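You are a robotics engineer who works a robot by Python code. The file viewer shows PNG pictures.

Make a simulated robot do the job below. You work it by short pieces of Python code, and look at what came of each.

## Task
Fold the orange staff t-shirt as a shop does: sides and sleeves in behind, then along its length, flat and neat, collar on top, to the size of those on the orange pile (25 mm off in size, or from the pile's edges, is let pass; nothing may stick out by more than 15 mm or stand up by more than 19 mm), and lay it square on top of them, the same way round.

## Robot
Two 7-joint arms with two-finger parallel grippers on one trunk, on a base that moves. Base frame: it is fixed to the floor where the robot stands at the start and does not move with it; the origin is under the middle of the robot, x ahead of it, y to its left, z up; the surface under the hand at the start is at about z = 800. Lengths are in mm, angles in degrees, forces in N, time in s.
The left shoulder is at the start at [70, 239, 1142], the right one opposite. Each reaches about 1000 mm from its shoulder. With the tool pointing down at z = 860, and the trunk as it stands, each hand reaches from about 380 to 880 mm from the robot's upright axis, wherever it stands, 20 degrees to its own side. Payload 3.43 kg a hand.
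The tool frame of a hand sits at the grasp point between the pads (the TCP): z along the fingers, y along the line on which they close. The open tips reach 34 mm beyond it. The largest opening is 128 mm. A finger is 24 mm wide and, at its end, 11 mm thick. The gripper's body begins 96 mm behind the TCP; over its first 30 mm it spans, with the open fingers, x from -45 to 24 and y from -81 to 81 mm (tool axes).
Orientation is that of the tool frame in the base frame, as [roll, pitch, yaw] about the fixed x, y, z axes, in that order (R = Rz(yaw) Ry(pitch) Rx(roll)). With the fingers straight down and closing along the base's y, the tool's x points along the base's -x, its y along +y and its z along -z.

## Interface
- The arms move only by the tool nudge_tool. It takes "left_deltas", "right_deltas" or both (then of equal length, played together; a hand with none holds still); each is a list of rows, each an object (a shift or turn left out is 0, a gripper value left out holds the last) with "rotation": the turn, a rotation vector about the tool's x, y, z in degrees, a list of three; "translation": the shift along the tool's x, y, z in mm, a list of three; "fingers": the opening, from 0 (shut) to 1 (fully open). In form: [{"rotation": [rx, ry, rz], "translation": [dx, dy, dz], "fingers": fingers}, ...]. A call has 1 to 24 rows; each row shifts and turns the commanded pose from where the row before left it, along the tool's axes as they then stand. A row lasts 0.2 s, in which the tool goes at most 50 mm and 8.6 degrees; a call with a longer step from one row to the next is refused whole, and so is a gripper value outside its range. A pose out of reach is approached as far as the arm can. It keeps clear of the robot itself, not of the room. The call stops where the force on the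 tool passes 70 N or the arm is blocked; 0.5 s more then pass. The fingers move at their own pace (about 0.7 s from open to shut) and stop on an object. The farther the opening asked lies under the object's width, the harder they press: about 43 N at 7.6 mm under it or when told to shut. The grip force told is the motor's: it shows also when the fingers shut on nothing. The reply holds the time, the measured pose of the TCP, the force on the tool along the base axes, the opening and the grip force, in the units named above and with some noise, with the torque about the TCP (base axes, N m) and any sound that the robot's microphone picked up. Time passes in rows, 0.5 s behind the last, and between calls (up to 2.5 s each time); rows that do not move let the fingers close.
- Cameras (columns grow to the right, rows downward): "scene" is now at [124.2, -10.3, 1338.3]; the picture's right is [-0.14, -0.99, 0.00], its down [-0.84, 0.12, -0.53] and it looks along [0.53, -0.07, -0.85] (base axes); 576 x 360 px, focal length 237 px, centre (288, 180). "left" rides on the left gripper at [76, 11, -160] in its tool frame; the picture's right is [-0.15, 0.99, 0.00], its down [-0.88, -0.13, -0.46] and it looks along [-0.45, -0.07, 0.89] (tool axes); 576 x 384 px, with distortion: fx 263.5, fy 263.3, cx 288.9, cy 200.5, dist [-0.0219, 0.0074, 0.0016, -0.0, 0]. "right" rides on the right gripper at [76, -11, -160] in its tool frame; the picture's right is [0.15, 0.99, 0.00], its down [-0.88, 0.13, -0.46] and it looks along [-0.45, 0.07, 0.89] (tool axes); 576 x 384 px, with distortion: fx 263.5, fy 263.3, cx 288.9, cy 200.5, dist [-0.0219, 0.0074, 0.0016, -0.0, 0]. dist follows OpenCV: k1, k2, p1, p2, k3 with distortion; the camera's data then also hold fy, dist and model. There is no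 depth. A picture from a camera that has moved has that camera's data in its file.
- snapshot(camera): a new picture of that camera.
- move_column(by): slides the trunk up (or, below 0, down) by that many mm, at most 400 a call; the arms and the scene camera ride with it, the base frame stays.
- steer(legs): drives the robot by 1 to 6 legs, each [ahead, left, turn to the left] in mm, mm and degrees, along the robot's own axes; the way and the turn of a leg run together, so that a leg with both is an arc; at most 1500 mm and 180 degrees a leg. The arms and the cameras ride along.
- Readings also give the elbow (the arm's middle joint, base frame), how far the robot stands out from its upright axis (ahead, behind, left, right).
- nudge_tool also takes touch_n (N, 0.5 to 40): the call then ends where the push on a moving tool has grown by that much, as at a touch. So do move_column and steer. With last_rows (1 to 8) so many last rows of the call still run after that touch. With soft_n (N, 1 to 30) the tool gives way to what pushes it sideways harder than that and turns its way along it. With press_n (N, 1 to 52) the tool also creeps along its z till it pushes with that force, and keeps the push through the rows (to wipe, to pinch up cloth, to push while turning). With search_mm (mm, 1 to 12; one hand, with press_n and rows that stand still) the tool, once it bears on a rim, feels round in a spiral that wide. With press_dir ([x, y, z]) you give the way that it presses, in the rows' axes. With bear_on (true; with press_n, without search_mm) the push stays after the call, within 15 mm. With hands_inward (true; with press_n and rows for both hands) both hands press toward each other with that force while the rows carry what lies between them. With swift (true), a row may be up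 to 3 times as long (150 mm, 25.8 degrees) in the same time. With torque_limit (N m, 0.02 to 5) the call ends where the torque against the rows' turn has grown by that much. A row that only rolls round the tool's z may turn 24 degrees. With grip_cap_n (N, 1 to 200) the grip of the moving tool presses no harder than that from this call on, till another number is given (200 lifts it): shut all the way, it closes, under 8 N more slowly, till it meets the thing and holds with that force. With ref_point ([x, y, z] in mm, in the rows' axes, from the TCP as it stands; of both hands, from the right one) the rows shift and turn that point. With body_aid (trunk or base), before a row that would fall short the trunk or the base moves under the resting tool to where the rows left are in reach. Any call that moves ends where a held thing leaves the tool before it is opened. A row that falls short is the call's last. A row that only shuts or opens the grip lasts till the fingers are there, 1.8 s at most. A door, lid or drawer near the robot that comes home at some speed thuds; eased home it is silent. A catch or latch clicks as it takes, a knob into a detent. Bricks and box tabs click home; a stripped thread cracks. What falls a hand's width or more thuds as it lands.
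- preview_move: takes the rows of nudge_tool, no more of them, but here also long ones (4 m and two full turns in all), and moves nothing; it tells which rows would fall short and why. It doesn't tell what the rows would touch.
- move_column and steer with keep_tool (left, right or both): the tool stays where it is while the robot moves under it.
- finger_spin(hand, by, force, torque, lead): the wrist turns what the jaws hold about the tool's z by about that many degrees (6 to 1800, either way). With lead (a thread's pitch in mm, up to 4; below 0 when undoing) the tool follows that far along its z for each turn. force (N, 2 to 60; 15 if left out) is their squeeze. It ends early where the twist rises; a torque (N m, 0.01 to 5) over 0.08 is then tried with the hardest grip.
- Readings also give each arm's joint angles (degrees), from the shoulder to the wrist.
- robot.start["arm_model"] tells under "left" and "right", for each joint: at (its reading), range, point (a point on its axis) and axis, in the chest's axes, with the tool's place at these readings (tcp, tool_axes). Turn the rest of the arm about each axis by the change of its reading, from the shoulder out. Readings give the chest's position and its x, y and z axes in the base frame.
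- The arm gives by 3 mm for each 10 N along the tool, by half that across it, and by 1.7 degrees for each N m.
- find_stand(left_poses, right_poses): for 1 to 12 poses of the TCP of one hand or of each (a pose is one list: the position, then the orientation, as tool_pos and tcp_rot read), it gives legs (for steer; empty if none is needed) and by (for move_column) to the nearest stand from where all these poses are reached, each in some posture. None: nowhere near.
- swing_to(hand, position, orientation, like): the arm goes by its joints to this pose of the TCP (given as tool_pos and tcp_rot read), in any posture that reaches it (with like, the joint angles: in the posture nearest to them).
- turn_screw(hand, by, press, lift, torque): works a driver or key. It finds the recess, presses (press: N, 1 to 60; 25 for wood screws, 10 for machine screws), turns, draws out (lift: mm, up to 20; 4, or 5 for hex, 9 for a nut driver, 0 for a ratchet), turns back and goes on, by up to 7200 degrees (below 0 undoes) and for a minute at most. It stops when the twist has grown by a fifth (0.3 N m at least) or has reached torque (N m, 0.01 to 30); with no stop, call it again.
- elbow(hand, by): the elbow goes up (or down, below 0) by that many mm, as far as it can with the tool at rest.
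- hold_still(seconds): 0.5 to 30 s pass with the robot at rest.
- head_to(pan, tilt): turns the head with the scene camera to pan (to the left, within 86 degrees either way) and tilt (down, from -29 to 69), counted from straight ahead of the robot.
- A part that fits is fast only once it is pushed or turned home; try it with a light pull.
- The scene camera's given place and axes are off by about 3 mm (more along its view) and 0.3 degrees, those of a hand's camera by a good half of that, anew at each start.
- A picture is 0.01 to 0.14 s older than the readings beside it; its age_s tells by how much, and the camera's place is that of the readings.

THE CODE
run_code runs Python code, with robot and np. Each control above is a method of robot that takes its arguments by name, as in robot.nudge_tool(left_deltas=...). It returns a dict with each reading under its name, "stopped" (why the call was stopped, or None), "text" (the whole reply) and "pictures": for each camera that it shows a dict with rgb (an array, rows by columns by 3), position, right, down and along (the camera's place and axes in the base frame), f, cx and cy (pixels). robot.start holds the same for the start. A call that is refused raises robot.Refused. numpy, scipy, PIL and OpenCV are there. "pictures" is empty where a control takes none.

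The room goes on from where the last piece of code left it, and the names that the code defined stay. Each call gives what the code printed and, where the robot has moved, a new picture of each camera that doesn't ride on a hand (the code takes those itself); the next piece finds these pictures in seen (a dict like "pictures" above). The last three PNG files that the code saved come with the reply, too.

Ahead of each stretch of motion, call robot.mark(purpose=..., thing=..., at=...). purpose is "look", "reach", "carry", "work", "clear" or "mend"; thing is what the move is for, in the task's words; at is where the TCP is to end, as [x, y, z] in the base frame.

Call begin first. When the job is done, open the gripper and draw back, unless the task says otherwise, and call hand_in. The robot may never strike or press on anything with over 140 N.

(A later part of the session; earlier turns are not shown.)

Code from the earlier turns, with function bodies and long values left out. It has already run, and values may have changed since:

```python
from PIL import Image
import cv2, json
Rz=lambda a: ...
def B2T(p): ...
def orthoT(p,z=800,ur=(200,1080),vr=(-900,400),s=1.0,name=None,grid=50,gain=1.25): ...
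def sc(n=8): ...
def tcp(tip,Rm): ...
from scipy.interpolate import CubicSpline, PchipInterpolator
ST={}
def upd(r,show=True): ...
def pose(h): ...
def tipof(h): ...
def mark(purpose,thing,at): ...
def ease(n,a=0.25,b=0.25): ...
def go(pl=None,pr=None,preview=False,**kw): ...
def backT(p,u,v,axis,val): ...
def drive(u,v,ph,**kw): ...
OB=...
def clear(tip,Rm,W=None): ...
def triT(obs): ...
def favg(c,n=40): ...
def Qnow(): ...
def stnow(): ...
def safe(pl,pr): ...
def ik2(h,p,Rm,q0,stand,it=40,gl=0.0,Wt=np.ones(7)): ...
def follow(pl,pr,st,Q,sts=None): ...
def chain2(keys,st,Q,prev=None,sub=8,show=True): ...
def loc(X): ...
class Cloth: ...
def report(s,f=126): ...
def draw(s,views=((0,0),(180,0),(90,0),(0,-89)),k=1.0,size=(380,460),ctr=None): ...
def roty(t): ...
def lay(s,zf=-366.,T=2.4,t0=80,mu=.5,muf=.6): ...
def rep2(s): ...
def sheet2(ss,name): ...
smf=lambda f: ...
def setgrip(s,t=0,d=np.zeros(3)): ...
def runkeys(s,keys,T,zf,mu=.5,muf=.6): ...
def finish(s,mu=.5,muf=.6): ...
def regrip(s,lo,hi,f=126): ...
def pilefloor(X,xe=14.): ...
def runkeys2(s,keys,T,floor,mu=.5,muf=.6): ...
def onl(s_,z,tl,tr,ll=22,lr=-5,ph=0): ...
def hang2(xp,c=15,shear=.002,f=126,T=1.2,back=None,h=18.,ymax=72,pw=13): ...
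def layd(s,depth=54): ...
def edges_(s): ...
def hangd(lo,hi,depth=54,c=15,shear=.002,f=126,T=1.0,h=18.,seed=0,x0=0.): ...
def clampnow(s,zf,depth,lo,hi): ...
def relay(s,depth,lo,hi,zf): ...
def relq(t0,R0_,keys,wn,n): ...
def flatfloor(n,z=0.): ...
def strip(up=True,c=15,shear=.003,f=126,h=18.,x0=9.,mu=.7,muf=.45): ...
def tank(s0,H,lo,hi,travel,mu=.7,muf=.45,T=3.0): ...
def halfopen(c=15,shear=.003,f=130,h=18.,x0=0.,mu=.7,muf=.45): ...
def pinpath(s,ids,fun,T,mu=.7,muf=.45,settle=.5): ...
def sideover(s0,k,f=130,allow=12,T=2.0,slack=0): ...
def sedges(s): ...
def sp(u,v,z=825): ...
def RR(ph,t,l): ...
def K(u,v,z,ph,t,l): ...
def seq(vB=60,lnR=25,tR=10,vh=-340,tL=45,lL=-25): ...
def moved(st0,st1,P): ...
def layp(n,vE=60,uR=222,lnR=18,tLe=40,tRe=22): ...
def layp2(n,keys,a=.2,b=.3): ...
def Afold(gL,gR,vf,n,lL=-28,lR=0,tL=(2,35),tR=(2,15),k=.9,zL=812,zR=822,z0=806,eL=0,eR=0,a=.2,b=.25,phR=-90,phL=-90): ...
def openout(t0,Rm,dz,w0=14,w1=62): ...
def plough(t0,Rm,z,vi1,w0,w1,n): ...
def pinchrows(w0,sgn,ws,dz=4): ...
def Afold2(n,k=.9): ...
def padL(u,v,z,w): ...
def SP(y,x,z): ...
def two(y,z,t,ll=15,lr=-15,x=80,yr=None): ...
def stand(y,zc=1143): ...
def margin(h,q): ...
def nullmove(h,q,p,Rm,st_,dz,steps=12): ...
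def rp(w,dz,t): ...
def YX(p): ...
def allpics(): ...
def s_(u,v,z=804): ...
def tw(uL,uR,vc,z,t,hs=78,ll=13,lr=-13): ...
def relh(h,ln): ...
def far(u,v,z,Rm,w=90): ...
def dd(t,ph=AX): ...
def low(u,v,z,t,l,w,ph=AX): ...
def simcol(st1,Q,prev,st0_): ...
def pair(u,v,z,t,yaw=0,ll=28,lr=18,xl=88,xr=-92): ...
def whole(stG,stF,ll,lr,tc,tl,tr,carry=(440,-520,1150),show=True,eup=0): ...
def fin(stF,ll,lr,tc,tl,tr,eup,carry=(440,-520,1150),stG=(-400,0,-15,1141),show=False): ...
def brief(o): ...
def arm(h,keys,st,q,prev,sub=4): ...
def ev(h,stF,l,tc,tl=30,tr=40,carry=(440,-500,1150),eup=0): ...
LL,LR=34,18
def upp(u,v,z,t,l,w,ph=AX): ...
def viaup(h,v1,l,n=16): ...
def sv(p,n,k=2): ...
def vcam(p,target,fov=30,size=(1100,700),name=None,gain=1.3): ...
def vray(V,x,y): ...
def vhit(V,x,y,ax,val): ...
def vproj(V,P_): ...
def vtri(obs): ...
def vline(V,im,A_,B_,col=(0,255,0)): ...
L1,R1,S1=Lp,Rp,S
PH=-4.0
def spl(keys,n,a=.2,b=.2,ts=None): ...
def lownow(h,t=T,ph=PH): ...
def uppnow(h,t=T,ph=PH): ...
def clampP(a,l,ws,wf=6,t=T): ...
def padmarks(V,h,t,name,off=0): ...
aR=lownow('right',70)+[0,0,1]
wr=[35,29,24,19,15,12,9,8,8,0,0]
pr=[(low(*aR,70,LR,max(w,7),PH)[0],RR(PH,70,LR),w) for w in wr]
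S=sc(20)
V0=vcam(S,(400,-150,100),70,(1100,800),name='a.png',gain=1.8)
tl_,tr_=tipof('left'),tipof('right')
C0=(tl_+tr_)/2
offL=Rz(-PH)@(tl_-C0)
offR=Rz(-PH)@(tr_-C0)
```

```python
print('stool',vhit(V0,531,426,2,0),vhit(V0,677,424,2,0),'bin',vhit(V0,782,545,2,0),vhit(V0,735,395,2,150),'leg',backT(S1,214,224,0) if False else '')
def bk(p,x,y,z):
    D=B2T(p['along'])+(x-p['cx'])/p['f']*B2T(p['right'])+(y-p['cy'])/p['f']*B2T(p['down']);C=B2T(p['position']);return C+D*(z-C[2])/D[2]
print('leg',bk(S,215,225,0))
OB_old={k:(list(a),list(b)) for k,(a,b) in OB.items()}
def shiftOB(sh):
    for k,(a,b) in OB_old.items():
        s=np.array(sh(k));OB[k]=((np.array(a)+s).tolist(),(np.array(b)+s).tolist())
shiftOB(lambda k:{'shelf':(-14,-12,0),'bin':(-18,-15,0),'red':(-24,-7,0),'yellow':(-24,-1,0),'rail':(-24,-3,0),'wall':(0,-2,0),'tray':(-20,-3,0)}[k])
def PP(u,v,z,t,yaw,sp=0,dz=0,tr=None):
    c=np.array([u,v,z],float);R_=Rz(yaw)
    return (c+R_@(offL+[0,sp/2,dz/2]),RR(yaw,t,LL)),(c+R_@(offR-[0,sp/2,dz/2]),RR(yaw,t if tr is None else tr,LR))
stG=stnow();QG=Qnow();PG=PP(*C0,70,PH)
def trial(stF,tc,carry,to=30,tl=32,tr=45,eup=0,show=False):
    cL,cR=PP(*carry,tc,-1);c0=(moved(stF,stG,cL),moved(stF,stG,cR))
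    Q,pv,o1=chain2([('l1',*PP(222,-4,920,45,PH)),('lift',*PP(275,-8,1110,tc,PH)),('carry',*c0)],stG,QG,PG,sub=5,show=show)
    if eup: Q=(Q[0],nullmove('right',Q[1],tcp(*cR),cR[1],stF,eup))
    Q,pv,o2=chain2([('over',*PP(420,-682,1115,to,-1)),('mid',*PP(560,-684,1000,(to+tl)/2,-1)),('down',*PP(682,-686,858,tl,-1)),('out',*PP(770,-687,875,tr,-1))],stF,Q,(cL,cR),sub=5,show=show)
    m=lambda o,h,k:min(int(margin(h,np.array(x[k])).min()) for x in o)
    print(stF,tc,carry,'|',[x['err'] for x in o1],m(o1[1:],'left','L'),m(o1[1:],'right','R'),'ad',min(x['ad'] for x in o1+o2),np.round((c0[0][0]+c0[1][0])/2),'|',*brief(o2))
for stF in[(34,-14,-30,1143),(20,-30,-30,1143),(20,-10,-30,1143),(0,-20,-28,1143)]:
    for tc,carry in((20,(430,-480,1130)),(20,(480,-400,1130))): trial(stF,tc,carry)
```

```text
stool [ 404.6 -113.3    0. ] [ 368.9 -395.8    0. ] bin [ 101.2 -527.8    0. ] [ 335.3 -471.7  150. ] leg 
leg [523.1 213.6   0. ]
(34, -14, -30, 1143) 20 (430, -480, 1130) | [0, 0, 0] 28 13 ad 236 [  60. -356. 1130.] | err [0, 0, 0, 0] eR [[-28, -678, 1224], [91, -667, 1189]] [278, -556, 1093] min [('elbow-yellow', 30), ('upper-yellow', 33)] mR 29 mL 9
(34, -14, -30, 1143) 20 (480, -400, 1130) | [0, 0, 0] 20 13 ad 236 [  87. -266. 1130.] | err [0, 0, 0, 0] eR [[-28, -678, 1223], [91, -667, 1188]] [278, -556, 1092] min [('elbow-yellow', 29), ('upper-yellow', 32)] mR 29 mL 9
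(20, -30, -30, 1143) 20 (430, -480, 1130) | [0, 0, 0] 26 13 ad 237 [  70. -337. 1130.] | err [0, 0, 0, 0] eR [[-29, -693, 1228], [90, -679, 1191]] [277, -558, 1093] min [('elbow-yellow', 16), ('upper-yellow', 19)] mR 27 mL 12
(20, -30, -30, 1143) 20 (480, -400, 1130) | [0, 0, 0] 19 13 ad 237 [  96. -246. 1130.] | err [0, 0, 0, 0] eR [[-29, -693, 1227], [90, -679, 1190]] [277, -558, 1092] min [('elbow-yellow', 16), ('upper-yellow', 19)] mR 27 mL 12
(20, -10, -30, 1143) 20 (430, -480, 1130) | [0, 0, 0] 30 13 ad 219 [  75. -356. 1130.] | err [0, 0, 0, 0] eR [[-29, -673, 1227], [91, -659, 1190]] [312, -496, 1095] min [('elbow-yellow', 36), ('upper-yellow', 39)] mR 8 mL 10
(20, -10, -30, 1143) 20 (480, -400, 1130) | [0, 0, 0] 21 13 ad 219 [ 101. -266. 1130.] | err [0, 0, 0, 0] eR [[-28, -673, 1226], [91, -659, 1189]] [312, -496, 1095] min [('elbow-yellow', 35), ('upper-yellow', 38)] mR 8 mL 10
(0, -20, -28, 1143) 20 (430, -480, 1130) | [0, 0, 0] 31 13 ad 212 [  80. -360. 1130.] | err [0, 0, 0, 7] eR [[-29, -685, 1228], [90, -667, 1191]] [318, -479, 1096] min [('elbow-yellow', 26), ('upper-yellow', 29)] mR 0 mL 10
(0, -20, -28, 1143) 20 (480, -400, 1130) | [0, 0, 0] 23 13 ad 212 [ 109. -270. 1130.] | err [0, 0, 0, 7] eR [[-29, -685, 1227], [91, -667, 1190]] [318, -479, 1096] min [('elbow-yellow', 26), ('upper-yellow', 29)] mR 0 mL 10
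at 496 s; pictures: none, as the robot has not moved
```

```python
def ppath(keys,n,a=.2,b=.25,w=0,ts=None,wt=(1,1,1,3,3)):
    "keys: u,v,z,tilt,yaw[,spread,dz]"
    Kk=np.array([list(k)+[0]*(7-len(k)) for k in keys],float)
    if ts is None:
        d=np.linalg.norm(np.diff(Kk[:,:5]*wt,axis=0),axis=1)+1e-3;ts=np.r_[0,np.cumsum(d)]/d.sum()
    Z=PchipInterpolator(ts,Kk)(np.clip(ease(n,a,b),0,1));ws=w if isinstance(w,(list,np.ndarray)) else [w]*n
    Ps=[PP(*k) for k in Z]
    return [(*p[0],ws[i]) for i,p in enumerate(Ps)],[(*p[1],ws[i]) for i,p in enumerate(Ps)]
pl,pr=ppath([(*C0,70,PH),(209,-3,850,60,PH,1),(228,-5,950,38,PH,3),(262,-7,1045,22,PH,4),(290,-9,1115,16,PH,4)],20)
print(follow(pl,pr,stnow(),Qnow())[1])
if safe(pl,pr):
    mark('carry','folded orange t-shirt',tcp(*pr[-1][:2]));go(pl,pr)
    S=sc(20);Lp=favg('left',12);Rp=favg('right',12)
    VS=vcam(S,(290,-5,980),50,(1000,900),name='a.png');sv(Lp,'b.png');sv(Rp,'c.png')
```

```text
{'err': 0, 'L': [97, 54, -71, 88, 107, -80, -47], 'eL': [26, 449, 1188], 'cL': {}, 'R': [112, -15, -94, 43, -92, 102, -43], 'eR': [-39, -220, 1296], 'cR': {}, 'gg': 59, 'ad': 245}
max step {'left_deltas': (np.float64(21.3), np.float64(4.1)), 'right_deltas': (np.float64(21.4), np.float64(4.1))}
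every row is in reach
max step {'left_deltas': (np.float64(21.3), np.float64(4.1)), 'right_deltas': (np.float64(21.4), np.float64(4.1))}
t 500.3 stopped None
left tip [ 297.2   79.2 1113. ] z [ 0.2 -0.6 -0.8] y [ 1.  -0.1  0.3] F [ 1.  -2.3 -3.1] w 7.4 g 32.3 q [ 96  54 -69  91 105 -81 -45] elb [  29.  452. 1183.]
right tip [ 283.   -98.8 1115.1] z [ 0.2 -0.3 -0.9] y [ 1.  -0.1  0.3] F [-1.1  1.6  0.5] w 7.0 g 29.8 q [113 -13 -93  48 -92 102 -40] elb [ -35. -236. 1302.]
base [-442.8, -66.2, -7.7] chest [-432.6, -63.4, 1143.1]
  > left joints allow a turn about the tool's z of: [120.0, -220.0]
  > right joints allow a turn about the tool's z of: [210.0, -130.0]
  > stops so far: 1
at 502 s; pictures: scene, a.png, b.png, c.png
```

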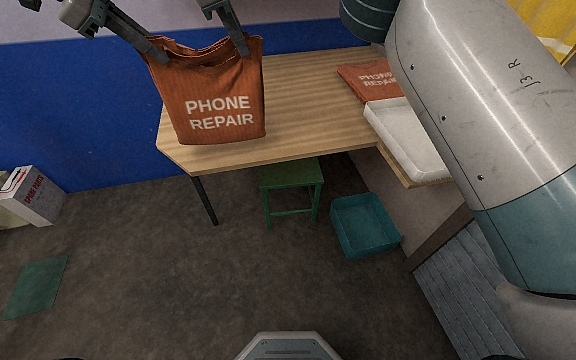

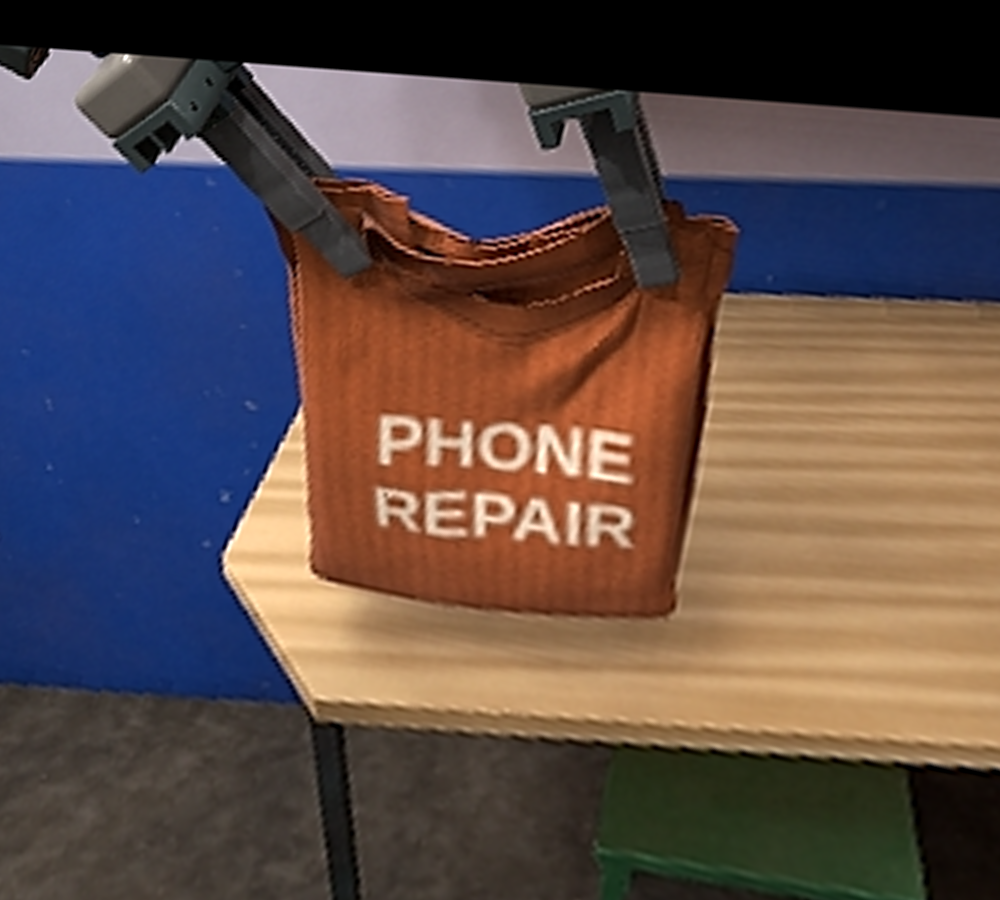

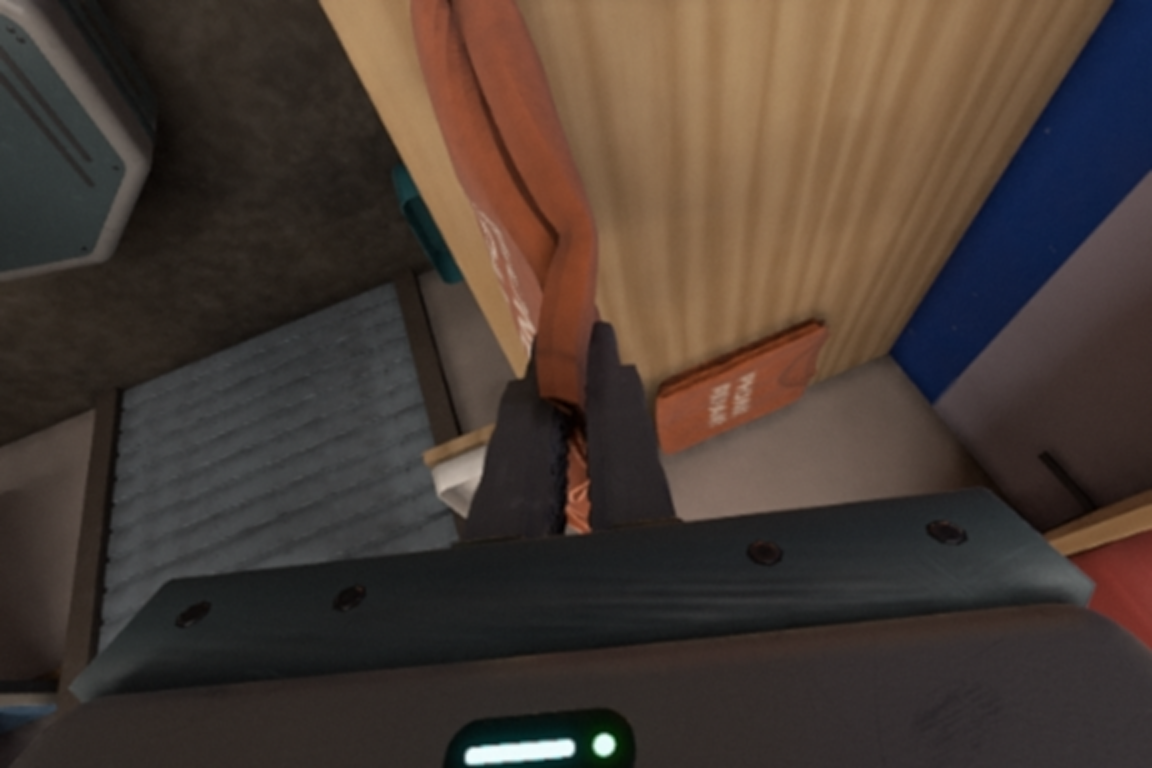

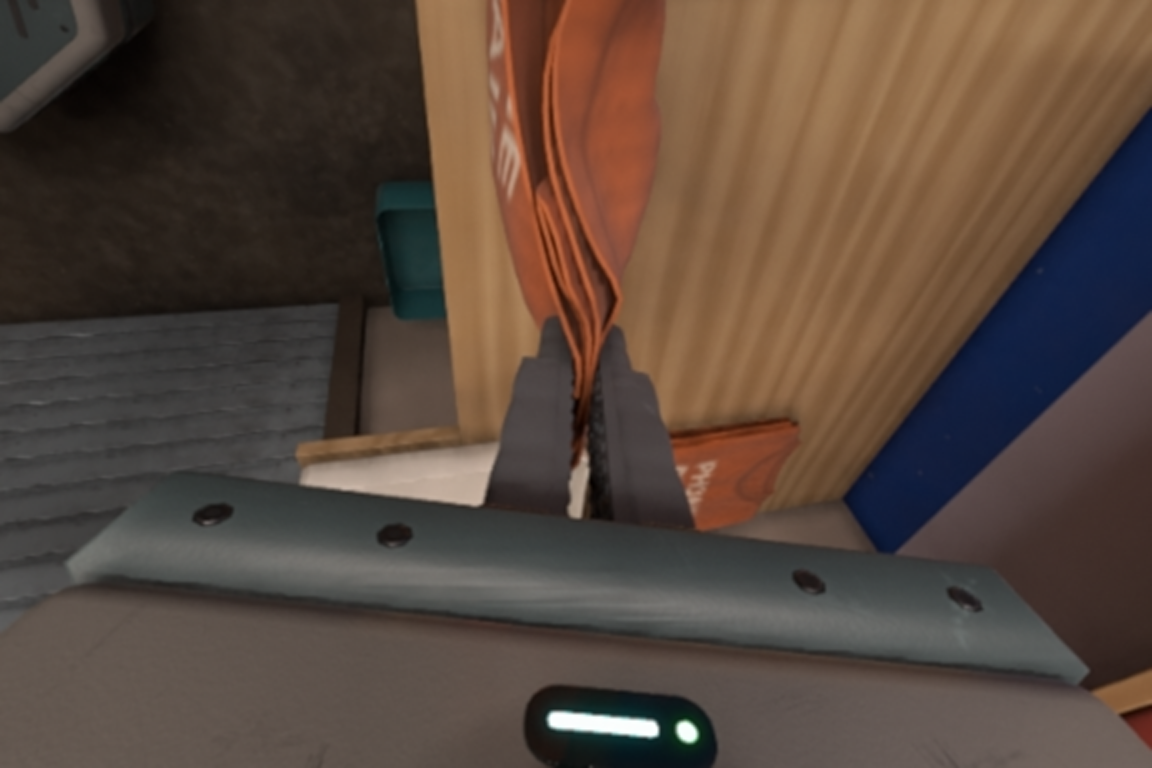

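```python
def front(p,c,yaw,name,s=2.4,xr=(-190,190),zr=(-330,90),du=0,gain=1.35):
    X,Z=np.meshgrid(xr[1]-np.arange(int((xr[1]-xr[0])*s))/s,zr[1]-np.arange(int((zr[1]-zr[0])*s))/s)
    R_=Rz(yaw);P_=np.asarray(c)+du*R_[:,0]+X[...,None]*R_[:,1]+Z[...,None]*np.array([0,0,1.]);D=P_-B2T(p['position'])
    a,b,cc=[D@B2T(p[k]) for k in('right','down','along')]
    im=cv2.remap(p['rgb'].astype(np.float32),(a/cc*p['f']+p['cx']).astype(np.float32),(b/cc*p['f']+p['cy']).astype(np.float32),cv2.INTER_CUBIC);im=np.clip(im*gain,0,255).astype(np.uint8)
    for x in range(-150,151,50):
        px=int((xr[1]-x)*s);im[::4,px]=(0,255,255);cv2.putText(im,str(x),(px+2,12),0,.45,(255,255,0),1)
    for z in range(-300,91,50):
        py=int((zr[1]-z)*s);im[py,::4]=(0,255,255);cv2.putText(im,str(z),(2,py-2),0,.45,(255,255,0),1)
    Image.fromarray(im).save(name)
cN=(tipof('left')+tipof('right'))/2
S=sc(30);front(S,cN,PH,'a.png',du=0)
Lp=favg('left',20);VL=vcam(Lp,cN+[0,110,-170],80,(800,1000),name='b.png');print(VL['C'])
```

```text
[ 288.6  250.8 1231.1]
at 502 s; pictures: a.png, b.png
```

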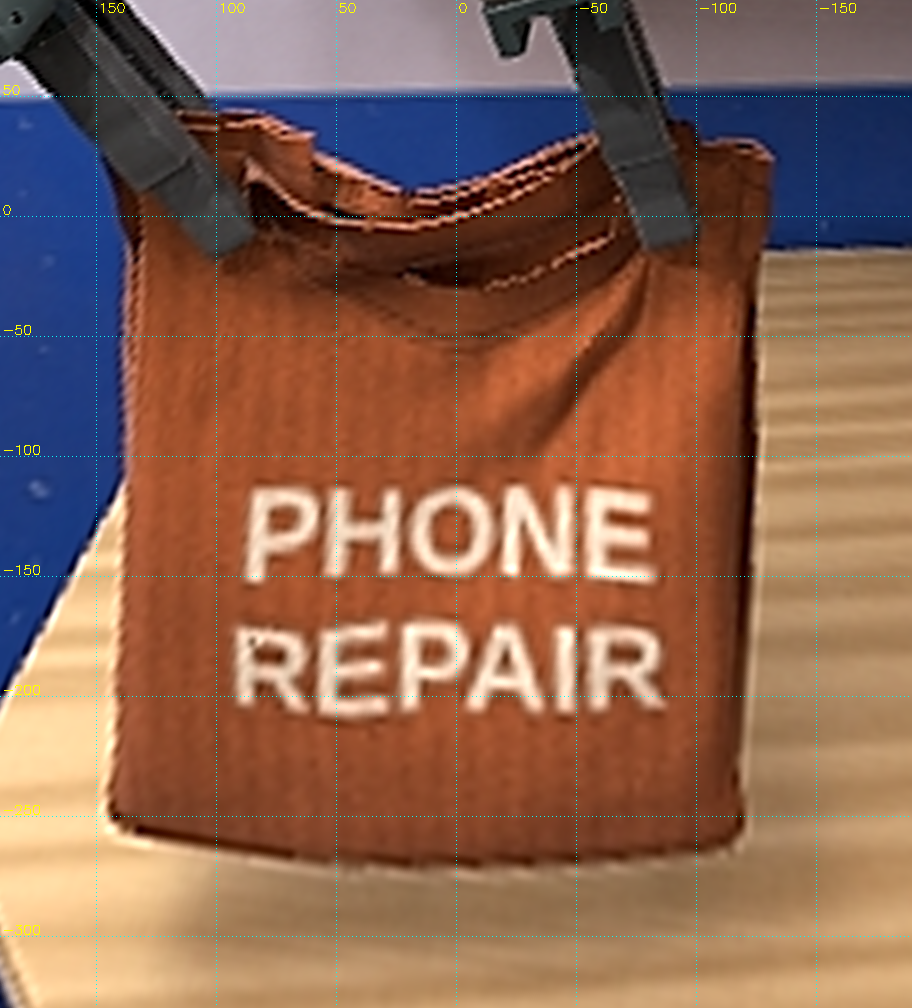

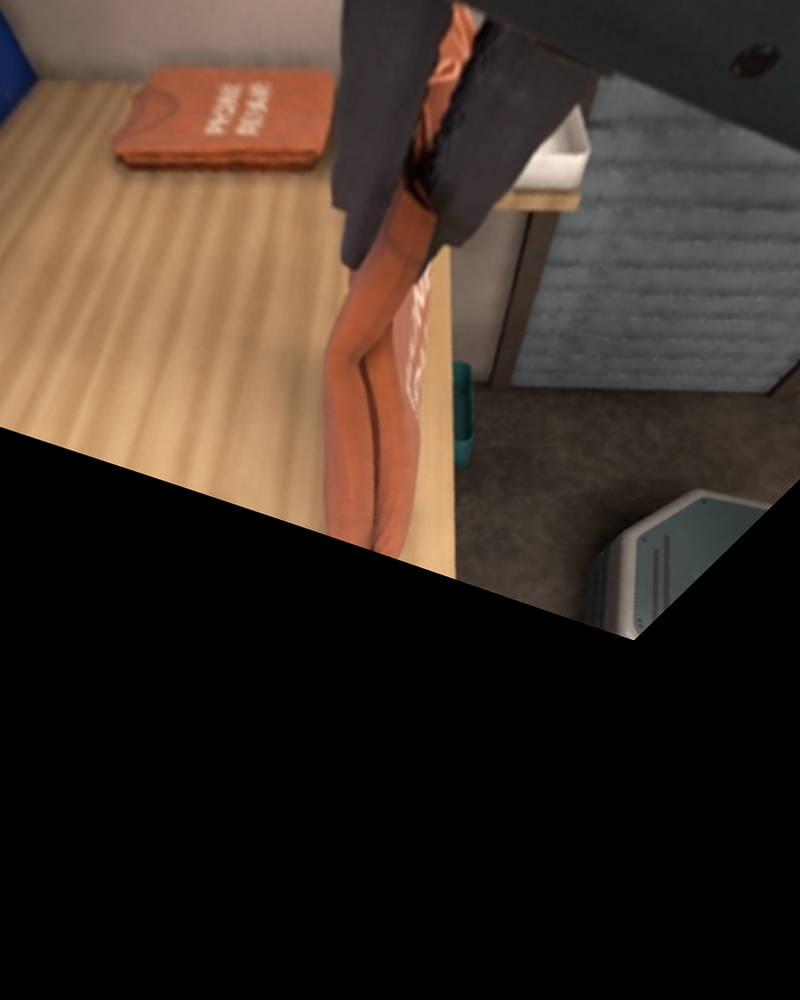

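```python
stF=(34,-14,-30,stnow()[3]);stG=stnow()
cL,cR=PP(465,-430,1140,18,-1,10);c0=(moved(stF,stG,cL),moved(stF,stG,cR));cc=(c0[0][0]+c0[1][0])/2;yw=-1+stG[2]-stF[2];print(cc,yw)
cN=(tipof('left')+tipof('right'))/2
pl,pr=ppath([(*cN,16,PH,4),(205,-160,1132,17,5,7),(*cc,18,yw,10)],16,.3,.35)
print(follow(pl,pr,stnow(),Qnow())[1])
if safe(pl,pr):
    mark('carry','folded orange t-shirt',tcp(*pr[-1][:2]));go(pl,pr)
    st_=stnow();Pn=((tipof('left'),pose('left')[1]),(tipof('right'),pose('right')[1]))
    for nm,p_ in(('eR',B2T(ST['right_elbow'])),('eL',B2T(ST['left_elbow'])),('tipR',Pn[1][0]),('tipL',Pn[0][0])): print(nm,np.round(p_),np.round(moved(st_,stF,(p_,np.eye(3)))[0]))
```

```text
[  80.5 -298.6 1140. ] 14.8
{'err': 0, 'L': [110, 21, -77, 120, 82, -82, 37], 'eL': [80, 227, 1296], 'cL': {}, 'R': [117, 40, -89, 108, -89, 99, -50], 'eR': [-200, -584, 1304], 'cR': {}, 'gg': 62, 'ad': 249}
max step {'left_deltas': (np.float64(31.8), np.float64(1.6)), 'right_deltas': (np.float64(29.0), np.float64(1.6))}
every row is in reach
max step {'left_deltas': (np.float64(31.8), np.float64(1.6)), 'right_deltas': (np.float64(29.0), np.float64(1.6))}
t 506.6 stopped None
left tip [  56.7 -208.4 1141.5] z [ 0.4 -0.5 -0.8] y [0.9 0.2 0.3] F [ 1.  -1.7 -2.6] w 7.4 g 32.5 q [111  21 -76 122  83 -82  38] elb [  83.  228. 1300.]
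right tip [ 103.1 -388.3 1139.3] z [ 0.4 -0.2 -0.9] y [0.9 0.2 0.3] F [-0.8  2.6  1.3] w 7.0 g 29.1 q [118  41 -88 110 -89 100 -49] elb [-200. -587. 1304.]
base [-442.8, -66.2, -7.7] chest [-433.6, -66.5, 1143.3]
  > left joints allow a turn about the tool's z of: [210.0, -130.0]
  > right joints allow a turn about the tool's z of: [220.0, -120.0]
  > stops so far: 1
eR [-200. -587. 1304.] [ 117. -631. 1304.]
eL [  83.  228. 1300.] [ 611.   76. 1300.]
tipR [ 103. -388. 1139.] [ 462. -523. 1139.]
tipL [  57. -208. 1142.] [ 467. -337. 1141.]
at 507 s; pictures: scene
```

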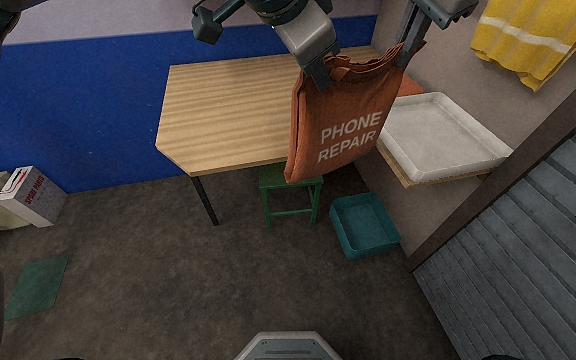

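```python
st_=stnow();Qc=Qnow();Pn=((tipof('left'),pose('left')[1]),(tipof('right'),pose('right')[1]))
def trial2(stF,el=0,er=0,to=25,tl=32,tr=45,show=False):
    Q=Qc
    if el: Q=(nullmove('left',Q[0],tcp(*Pn[0]),Pn[0][1],st_,el),Q[1])
    if er: Q=(Q[0],nullmove('right',Q[1],tcp(*Pn[1]),Pn[1][1],st_,er))
    c=(moved(st_,stF,Pn[0]),moved(st_,stF,Pn[1]))
    Q,pv,o=chain2([('c',*c),('over',*PP(420,-682,1110,to,-1,10)),('mid',*PP(560,-684,1000,(to+tl)/2,-1,10)),('down',*PP(682,-686,858,tl,-1,10)),('out',*PP(770,-687,875,tr,-1,10))],stF,Q,c,sub=6,show=show)
    cl={}
    for x in o:
        for k,v in x['cL'].items(): cl[k]=min(v,cl.get(k,99))
    print(stF[:3],el,er,'eL',[x['eL'] for x in o[:3]],cl,'\n     ',*brief(o))
for stF in[(34,-14,-30,1143),(20,-14,-30,1143),(25,-20,-34,1143)]:
    for el in(0,-100,-180): trial2(stF,el)
```

```text
(34, -14, -30) 0 0 eL [[608, 77, 1295], [490, -140, 1282], [543, -111, 1206]] {'fore-shelf': 26, 'elbow-shelf': 9, 'upper-shelf': 12} 
      err [0, 0, 0, 0, 0] eR [[116, -629, 1302], [-8, -676, 1230]] [220, -608, 1111] min [('elbow-yellow', 30), ('upper-yellow', 33)] mR 16 mL 11
(34, -14, -30) -100 0 eL [[618, 21, 1196], [495, -160, 1209], [544, -117, 1137]] {'fore-shelf': 30, 'elbow-shelf': 13, 'upper-shelf': 16} 
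      err [0, 0, 0, 0, 0] eR [[116, -629, 1302], [-8, -676, 1230]] [220, -608, 1111] min [('elbow-yellow', 30), ('upper-yellow', 33)] mR 16 mL 9
(34, -14, -30) -180 0 eL [[603, -25, 1135], [485, -174, 1166], [534, -125, 1097]] {} 
      err [0, 0, 0, 0, 0] eR [[116, -629, 1302], [-8, -676, 1230]] [220, -608, 1111] min [('elbow-yellow', 30), ('upper-yellow', 33)] mR 16 mL 0
(20, -14, -30) 0 0 eL [[594, 77, 1295], [482, -136, 1280], [532, -109, 1203]] {'fore-shelf': 39, 'elbow-shelf': 22, 'upper-shelf': 25} 
      err [0, 0, 0, 0, 1] eR [[102, -629, 1302], [-9, -675, 1232]] [223, -595, 1109] min [('elbow-yellow', 33), ('upper-yellow', 36)] mR 8 mL 12
(20, -14, -30) -100 0 eL [[604, 21, 1196], [486, -156, 1207], [532, -114, 1135]] {'fore-shelf': 41, 'elbow-shelf': 24, 'upper-shelf': 27} 
      err [0, 0, 0, 0, 1] eR [[102, -629, 1302], [-9, -675, 1232]] [223, -595, 1109] min [('elbow-yellow', 33), ('upper-yellow', 36)] mR 8 mL 10
(20, -14, -30) -180 0 eL [[589, -25, 1135], [476, -170, 1165], [522, -122, 1096]] {} 
      err [0, 0, 0, 0, 1] eR [[102, -629, 1302], [-9, -675, 1232]] [223, -595, 1109] min [('elbow-yellow', 33), ('upper-yellow', 36)] mR 8 mL 0
(25, -20, -34) 0 0 eL [[604, 31, 1295], [504, -148, 1282], [557, -115, 1206]] {'fore-shelf': 29, 'elbow-shelf': 12, 'upper-shelf': 15} 
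      err [0, 0, 0, 0, 23] eR [[64, -640, 1302], [-11, -674, 1239]] [226, -584, 1107] min [('elbow-yellow', 34), ('fore-yellow', 36)] mR 5 mL 17
(25, -20, -34) -100 0 eL [[610, -26, 1196], [508, -170, 1204], [558, -122, 1132]] {'fore-shelf': 36, 'elbow-shelf': 19, 'upper-shelf': 22} 
      err [0, 0, 0, 0, 23] eR [[64, -640, 1302], [-11, -674, 1239]] [226, -584, 1107] min [('elbow-yellow', 34), ('fore-yellow', 36)] mR 5 mL 13
(25, -20, -34) -180 0 eL [[592, -70, 1135], [497, -186, 1159], [547, -131, 1089]] {} 
      err [0, 0, 0, 0, 23] eR [[64, -640, 1302], [-11, -674, 1239]] [226, -584, 1107] min [('elbow-yellow', 34), ('fore-yellow', 36)] mR 5 mL 0
at 507 s; pictures: none, as the robot has not moved
```

```python
stF=(30,-14,-30,stnow()[3]);stG=stnow()
cL,cR=PP(440,-535,1140,20,-1,10);c0=(moved(stF,stG,cL),moved(stF,stG,cR));cc2=(c0[0][0]+c0[1][0])/2
cN=(tipof('left')+tipof('right'))/2
pl,pr=ppath([(*cN,18,yw,10),(*cc2,20,yw,10)],8,.35,.4)
Q,r=follow(pl,pr,stG,Qnow());print(r)
# ride-along check
u0,v0,p0=stG[:3];worst={}
for f in np.linspace(.1,1,10):
    turn=stF[2]-p0;ch=np.array([stF[0]-u0,stF[1]-v0,0]);a=np.radians(turn)
    pos=np.array([u0,v0,0])+Rz(turn*(f-1)/2)@ch*np.sin(a*f/2)/np.sin(a/2);s_=(pos[0],pos[1],p0+turn*f,stG[3])
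    for h,P_,q in(('left',pl[-1],Q[0]),('right',pr[-1],Q[1])):
        m=moved(stG,s_,P_[:2]);qq,e,W=ik2(h,tcp(*m),m[1],q,s_)
        for k,v in clear(*m,W).items(): worst[h+k]=min(v,worst.get(h+k,99))
        if f==1: print(h,np.round(W[3]))
print(worst)
if min(list(worst.values())+[99])>28 and safe(pl,pr):
    mark('carry','folded orange t-shirt',tcp(*cR));go(pl,pr)
    st_=stnow()
    for nm in('right_elbow','left_elbow'): print(nm,np.round(moved(st_,stF,(B2T(ST[nm]),np.eye(3)))[0]))
```

```text
{'err': 0, 'L': [111, 7, -80, 106, 78, -81, 35], 'eL': [71, 124, 1303], 'cL': {}, 'R': [116, 50, -89, 103, -94, 96, -65], 'eR': [-252, -629, 1275], 'cR': {}, 'gg': 68, 'ad': 255}
left [ 567.  -21. 1303.]
right [  51. -657. 1275.]
{}
max step {'left_deltas': (np.float64(18.3), np.float64(0.6)), 'right_deltas': (np.float64(18.3), np.float64(0.3))}
every row is in reach
max step {'left_deltas': (np.float64(18.3), np.float64(0.6)), 'right_deltas': (np.float64(18.3), np.float64(0.3))}
t 509.0 stopped None
left tip [  66.7 -316.  1140. ] z [ 0.4 -0.5 -0.8] y [0.9 0.2 0.3] F [ 1.1 -2.4 -2.5] w 7.4 g 32.2 q [112   7 -80 107  78 -81  37] elb [  73.  123. 1307.]
right tip [ 111.3 -495.1 1140.3] z [ 0.4 -0.2 -0.9] y [0.9 0.2 0.3] F [-1.4  2.3  1.4] w 7.0 g 28.6 q [116  51 -87 105 -94  98 -63] elb [-250. -631. 1274.]
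base [-442.8, -66.2, -7.7] chest [-433.7, -67.5, 1143.0]
  > left joints allow a turn about the tool's z of: [210.0, -150.0]
  > right joints allow a turn about the tool's z of: [230.0, -100.0]
  > stops so far: 1
right_elbow [  52. -660. 1274.]
left_elbow [ 569.  -22. 1307.]
at 509 s; pictures: scene
```

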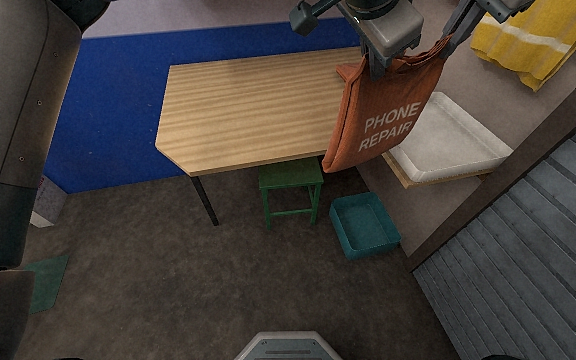

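```python
mark('carry','folded orange t-shirt',tcp(*cR))
drive(*stF[:3])
print(stnow())
S=sc(24);Lp=favg('left',24);Rp=favg('right',24);S7,L7,R7=S,Lp,Rp
sv(S,'a.png',2.2);sv(Lp,'b.png');sv(Rp,'c.png')
```

```text
t 512.6 stopped None
left tip [ 442.1 -442.5 1140.9] z [ 0.3 -0.6 -0.8] y [ 0.9 -0.   0.3] F [-0.1 -2.6 -1.9] w 7.4 g 32.7 q [112   7 -80 107  78 -81  37] elb [ 573.  -23. 1308.]
right tip [ 435.3 -627.8 1141.1] z [ 0.3 -0.3 -0.9] y [ 0.9 -0.   0.3] F [-0.3  2.8  1.5] w 7.0 g 29.3 q [116  51 -87 105 -94  98 -64] elb [  51. -658. 1274.]
base [39.7, -8.1, -23.9] chest [42.0, -11.7, 1143.0]
  > stops so far: 1
(np.float64(38.52785663884048), np.float64(-12.542099617566254), -30.4, 1143.0)
at 513 s; pictures: scene, a.png, b.png, c.png
```

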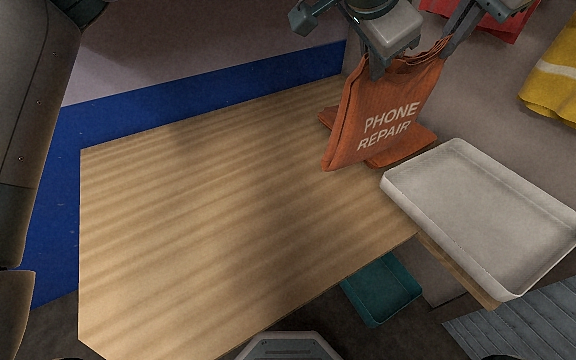

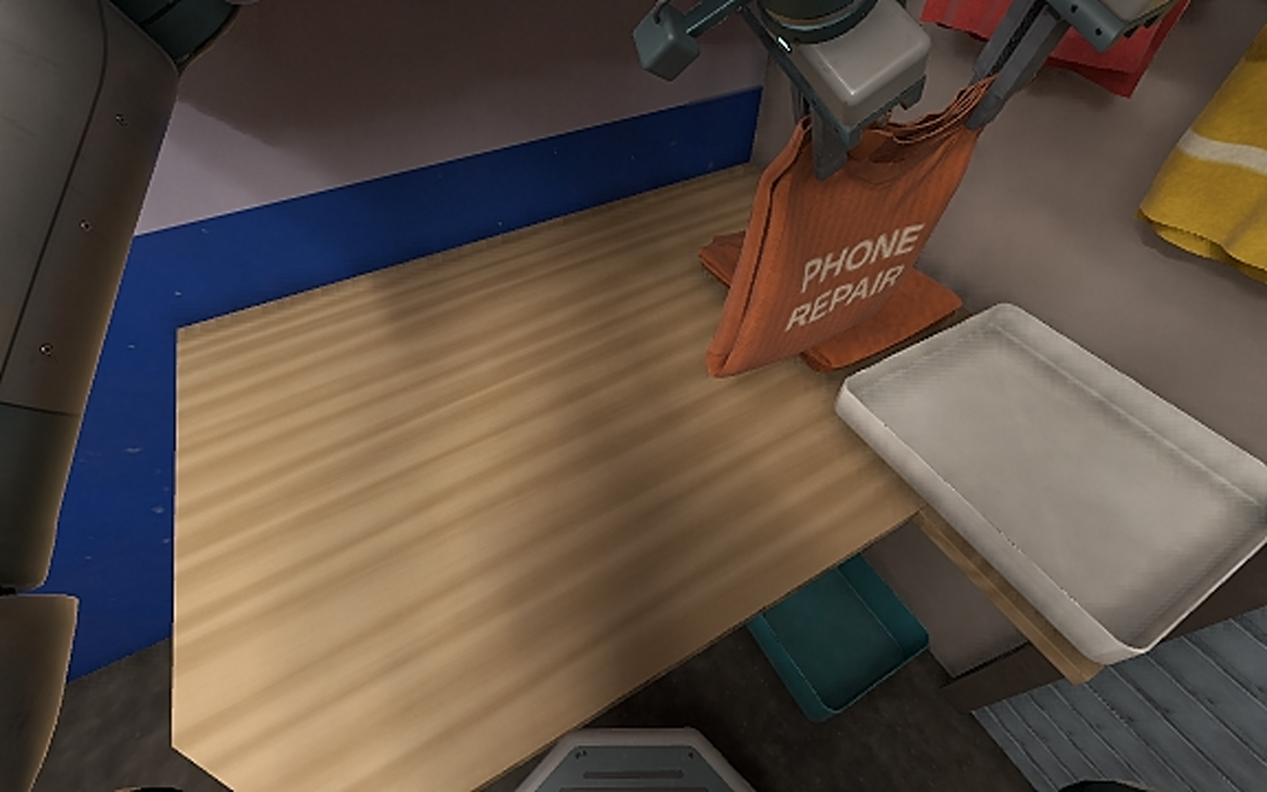

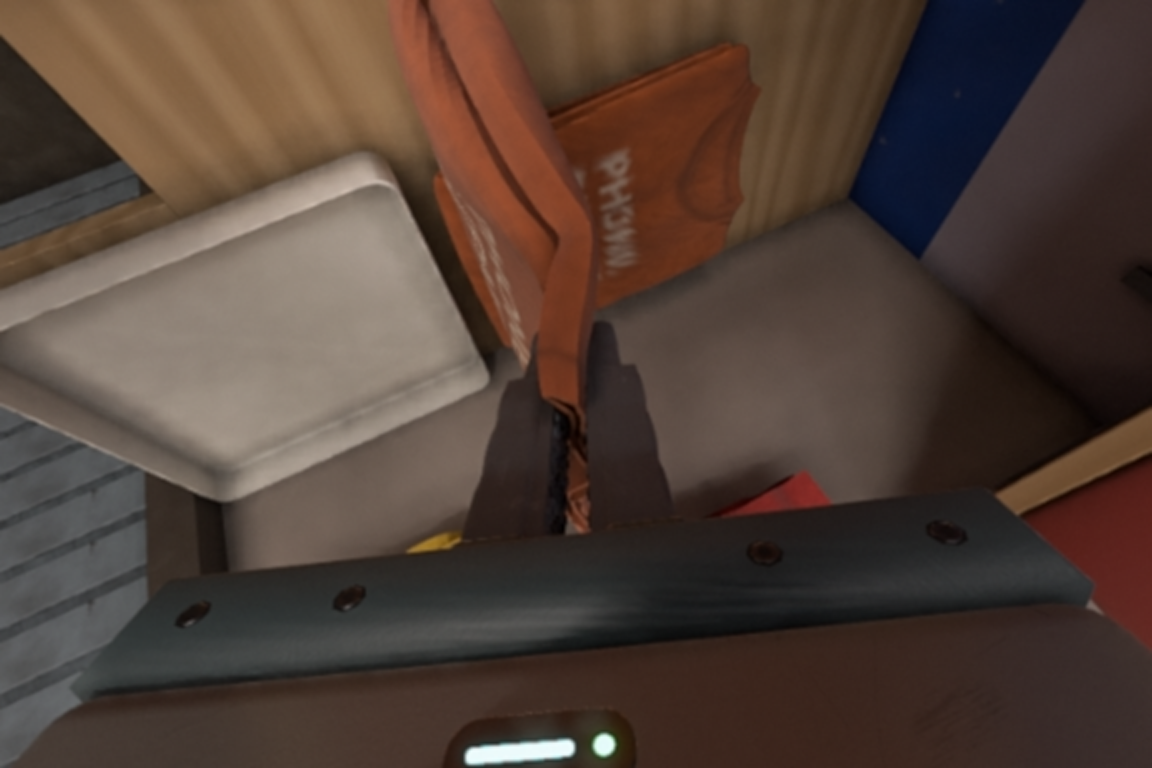

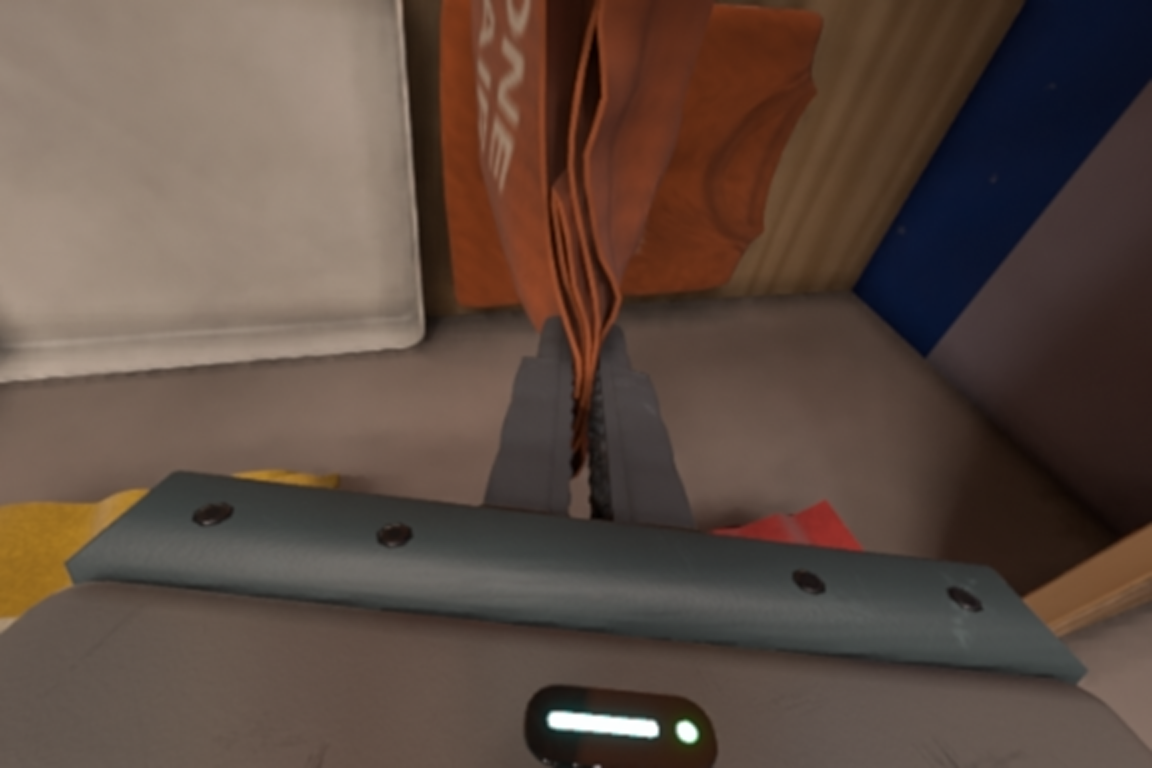

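```python
for p,n in((L7,'a.png'),(R7,'b.png'),(S7,'c.png')): orthoT(p,837,(340,840),(-900,-460),2.0,n,gain=1.7)
print([np.round(B2T(p['position'])) for p in(L7,R7,S7)])
```

```text
[array([ 417., -271., 1255.]), array([ 374., -494., 1286.]), array([ 149.,  -85., 1349.])]
at 513 s; pictures: a.png, b.png, c.png
```

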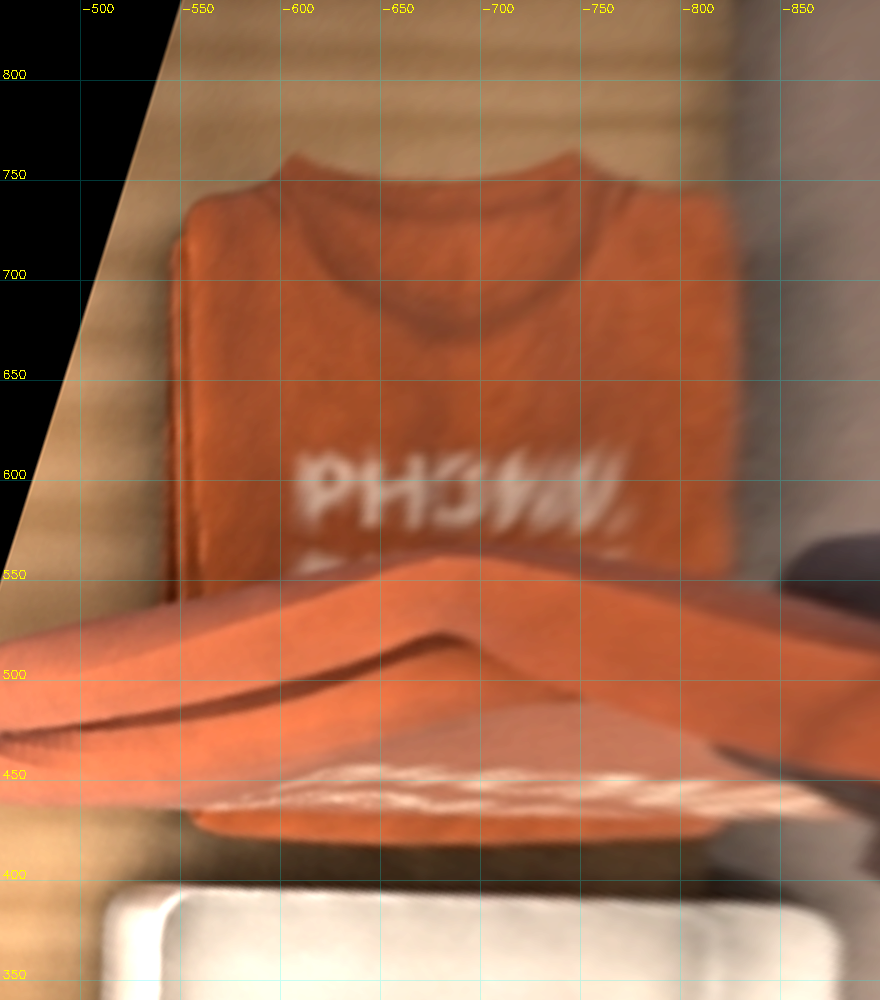

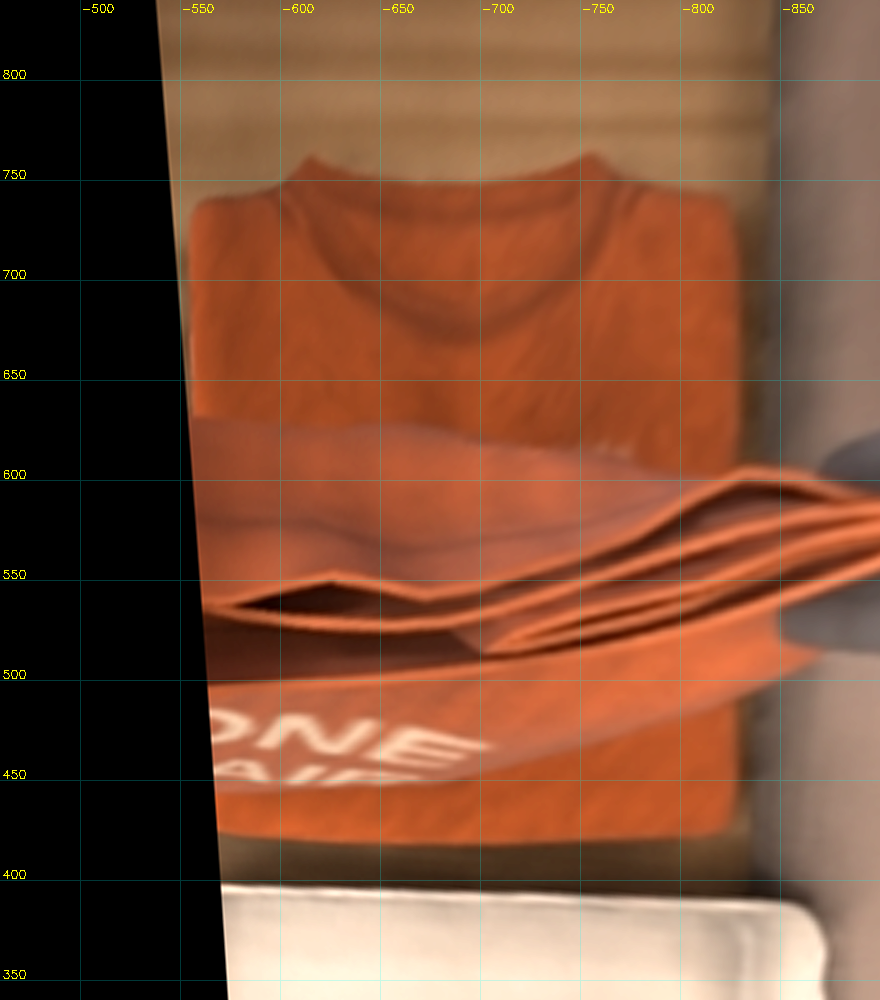

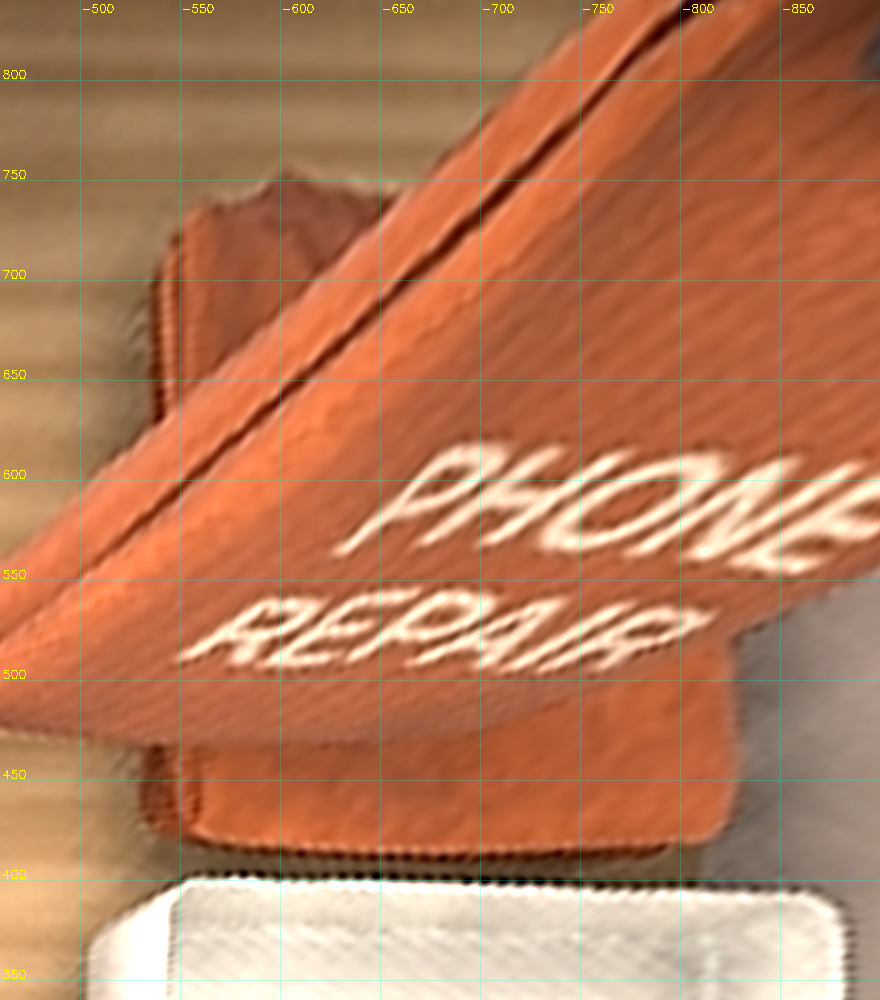

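```python
def pray(p,x,y):
    xx=(x-p['cx'])/p['f'];yy=(y-p['cy'])/p.get('fy',p['f'])
    if p.get('dist') is not None:
        K_=np.array([[p['f'],0,p['cx']],[0,p.get('fy',p['f']),p['cy']],[0,0,1]]);xx,yy=cv2.undistortPoints(np.array([[[x,y]]],float),K_,np.array(p['dist']))[0,0]
    return B2T(p['position']),B2T(p['along'])+xx*B2T(p['right'])+yy*B2T(p['down'])
def phit(p,x,y,ax,val):
    C,D=pray(p,x,y);return np.round(C+D*(val-C[ax])/D[ax])
print('red far',triT([(L7,803/2,473/2),(R7,827/2,502/2),(S7,922/2.2,20/2.2)]))
print('yellow far',triT([(R7,340/2,476/2),(S7,1140/2.2,212/2.2)]))
for nm,x,y in(('red near a',1130,96),('red near b',1128,73),('red low',1050,62),('red side',1190,0),('yel corner',1140,212),('yel low',1267,285)):
    print(nm,[phit(S7,x/2.2,y/2.2,1,v).tolist() for v in(-780,-800,-820,-840)])
Image.fromarray(cv2.resize(np.clip(S7['rgb'][:130,400:].astype(float)*1.5,0,255).astype(np.uint8),None,fx=6,fy=6,interpolation=cv2.INTER_CUBIC)).save('a.png')
cN=(tipof('left')+tipof('right'))/2;print(cN)
for nm,x,y in(('BL',716,377),('BLtop',706,360),('BR?',905,275),('bottom mid',810,350)): print(nm,[phit(S7,x/2.2,y/2.2,0,u).tolist() for u in(440,455,470)])
VL=vcam(L7,cN+[10,120,-150],70,(800,800),name='b.png');print(VL['C'])
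```

```text
red far (array([ 627., -777., 1155.]), [array([-0.5, -0.4]), array([-1.7, -0.7]), array([-0.1, -1.4])])
yellow far (array([ 313., -813., 1042.]), [array([-1.1,  1.7]), array([-1.5,  0.5])])
red near a [[375.0, -780.0, 1145.0], [382.0, -800.0, 1139.0], [388.0, -820.0, 1133.0], [395.0, -840.0, 1128.0]]
red near b [[389.0, -780.0, 1161.0], [396.0, -800.0, 1156.0], [403.0, -820.0, 1151.0], [409.0, -840.0, 1145.0]]
red low [[461.0, -780.0, 1151.0], [470.0, -800.0, 1145.0], [479.0, -820.0, 1140.0], [488.0, -840.0, 1134.0]]
red side [[379.0, -780.0, 1221.0], [385.0, -800.0, 1217.0], [392.0, -820.0, 1213.0], [399.0, -840.0, 1210.0]]
yel corner [[304.0, -780.0, 1058.0], [308.0, -800.0, 1050.0], [313.0, -820.0, 1041.0], [317.0, -840.0, 1033.0]]
yel low [[184.0, -780.0, 1046.0], [185.0, -800.0, 1037.0], [186.0, -820.0, 1029.0], [187.0, -840.0, 1020.0]]
[ 438.7 -535.1 1141. ]
BL [[440.0, -365.0, 910.0], [455.0, -379.0, 887.0], [470.0, -393.0, 865.0]]
BLtop [[440.0, -346.0, 948.0], [455.0, -359.0, 927.0], [470.0, -373.0, 906.0]]
BR? [[440.0, -658.0, 937.0], [455.0, -687.0, 916.0], [470.0, -717.0, 895.0]]
bottom mid [[440.0, -519.0, 874.0], [455.0, -541.0, 849.0], [470.0, -563.0, 825.0]]
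[ 416.6 -271.2 1254.8]
at 513 s; pictures: a.png, b.png
```

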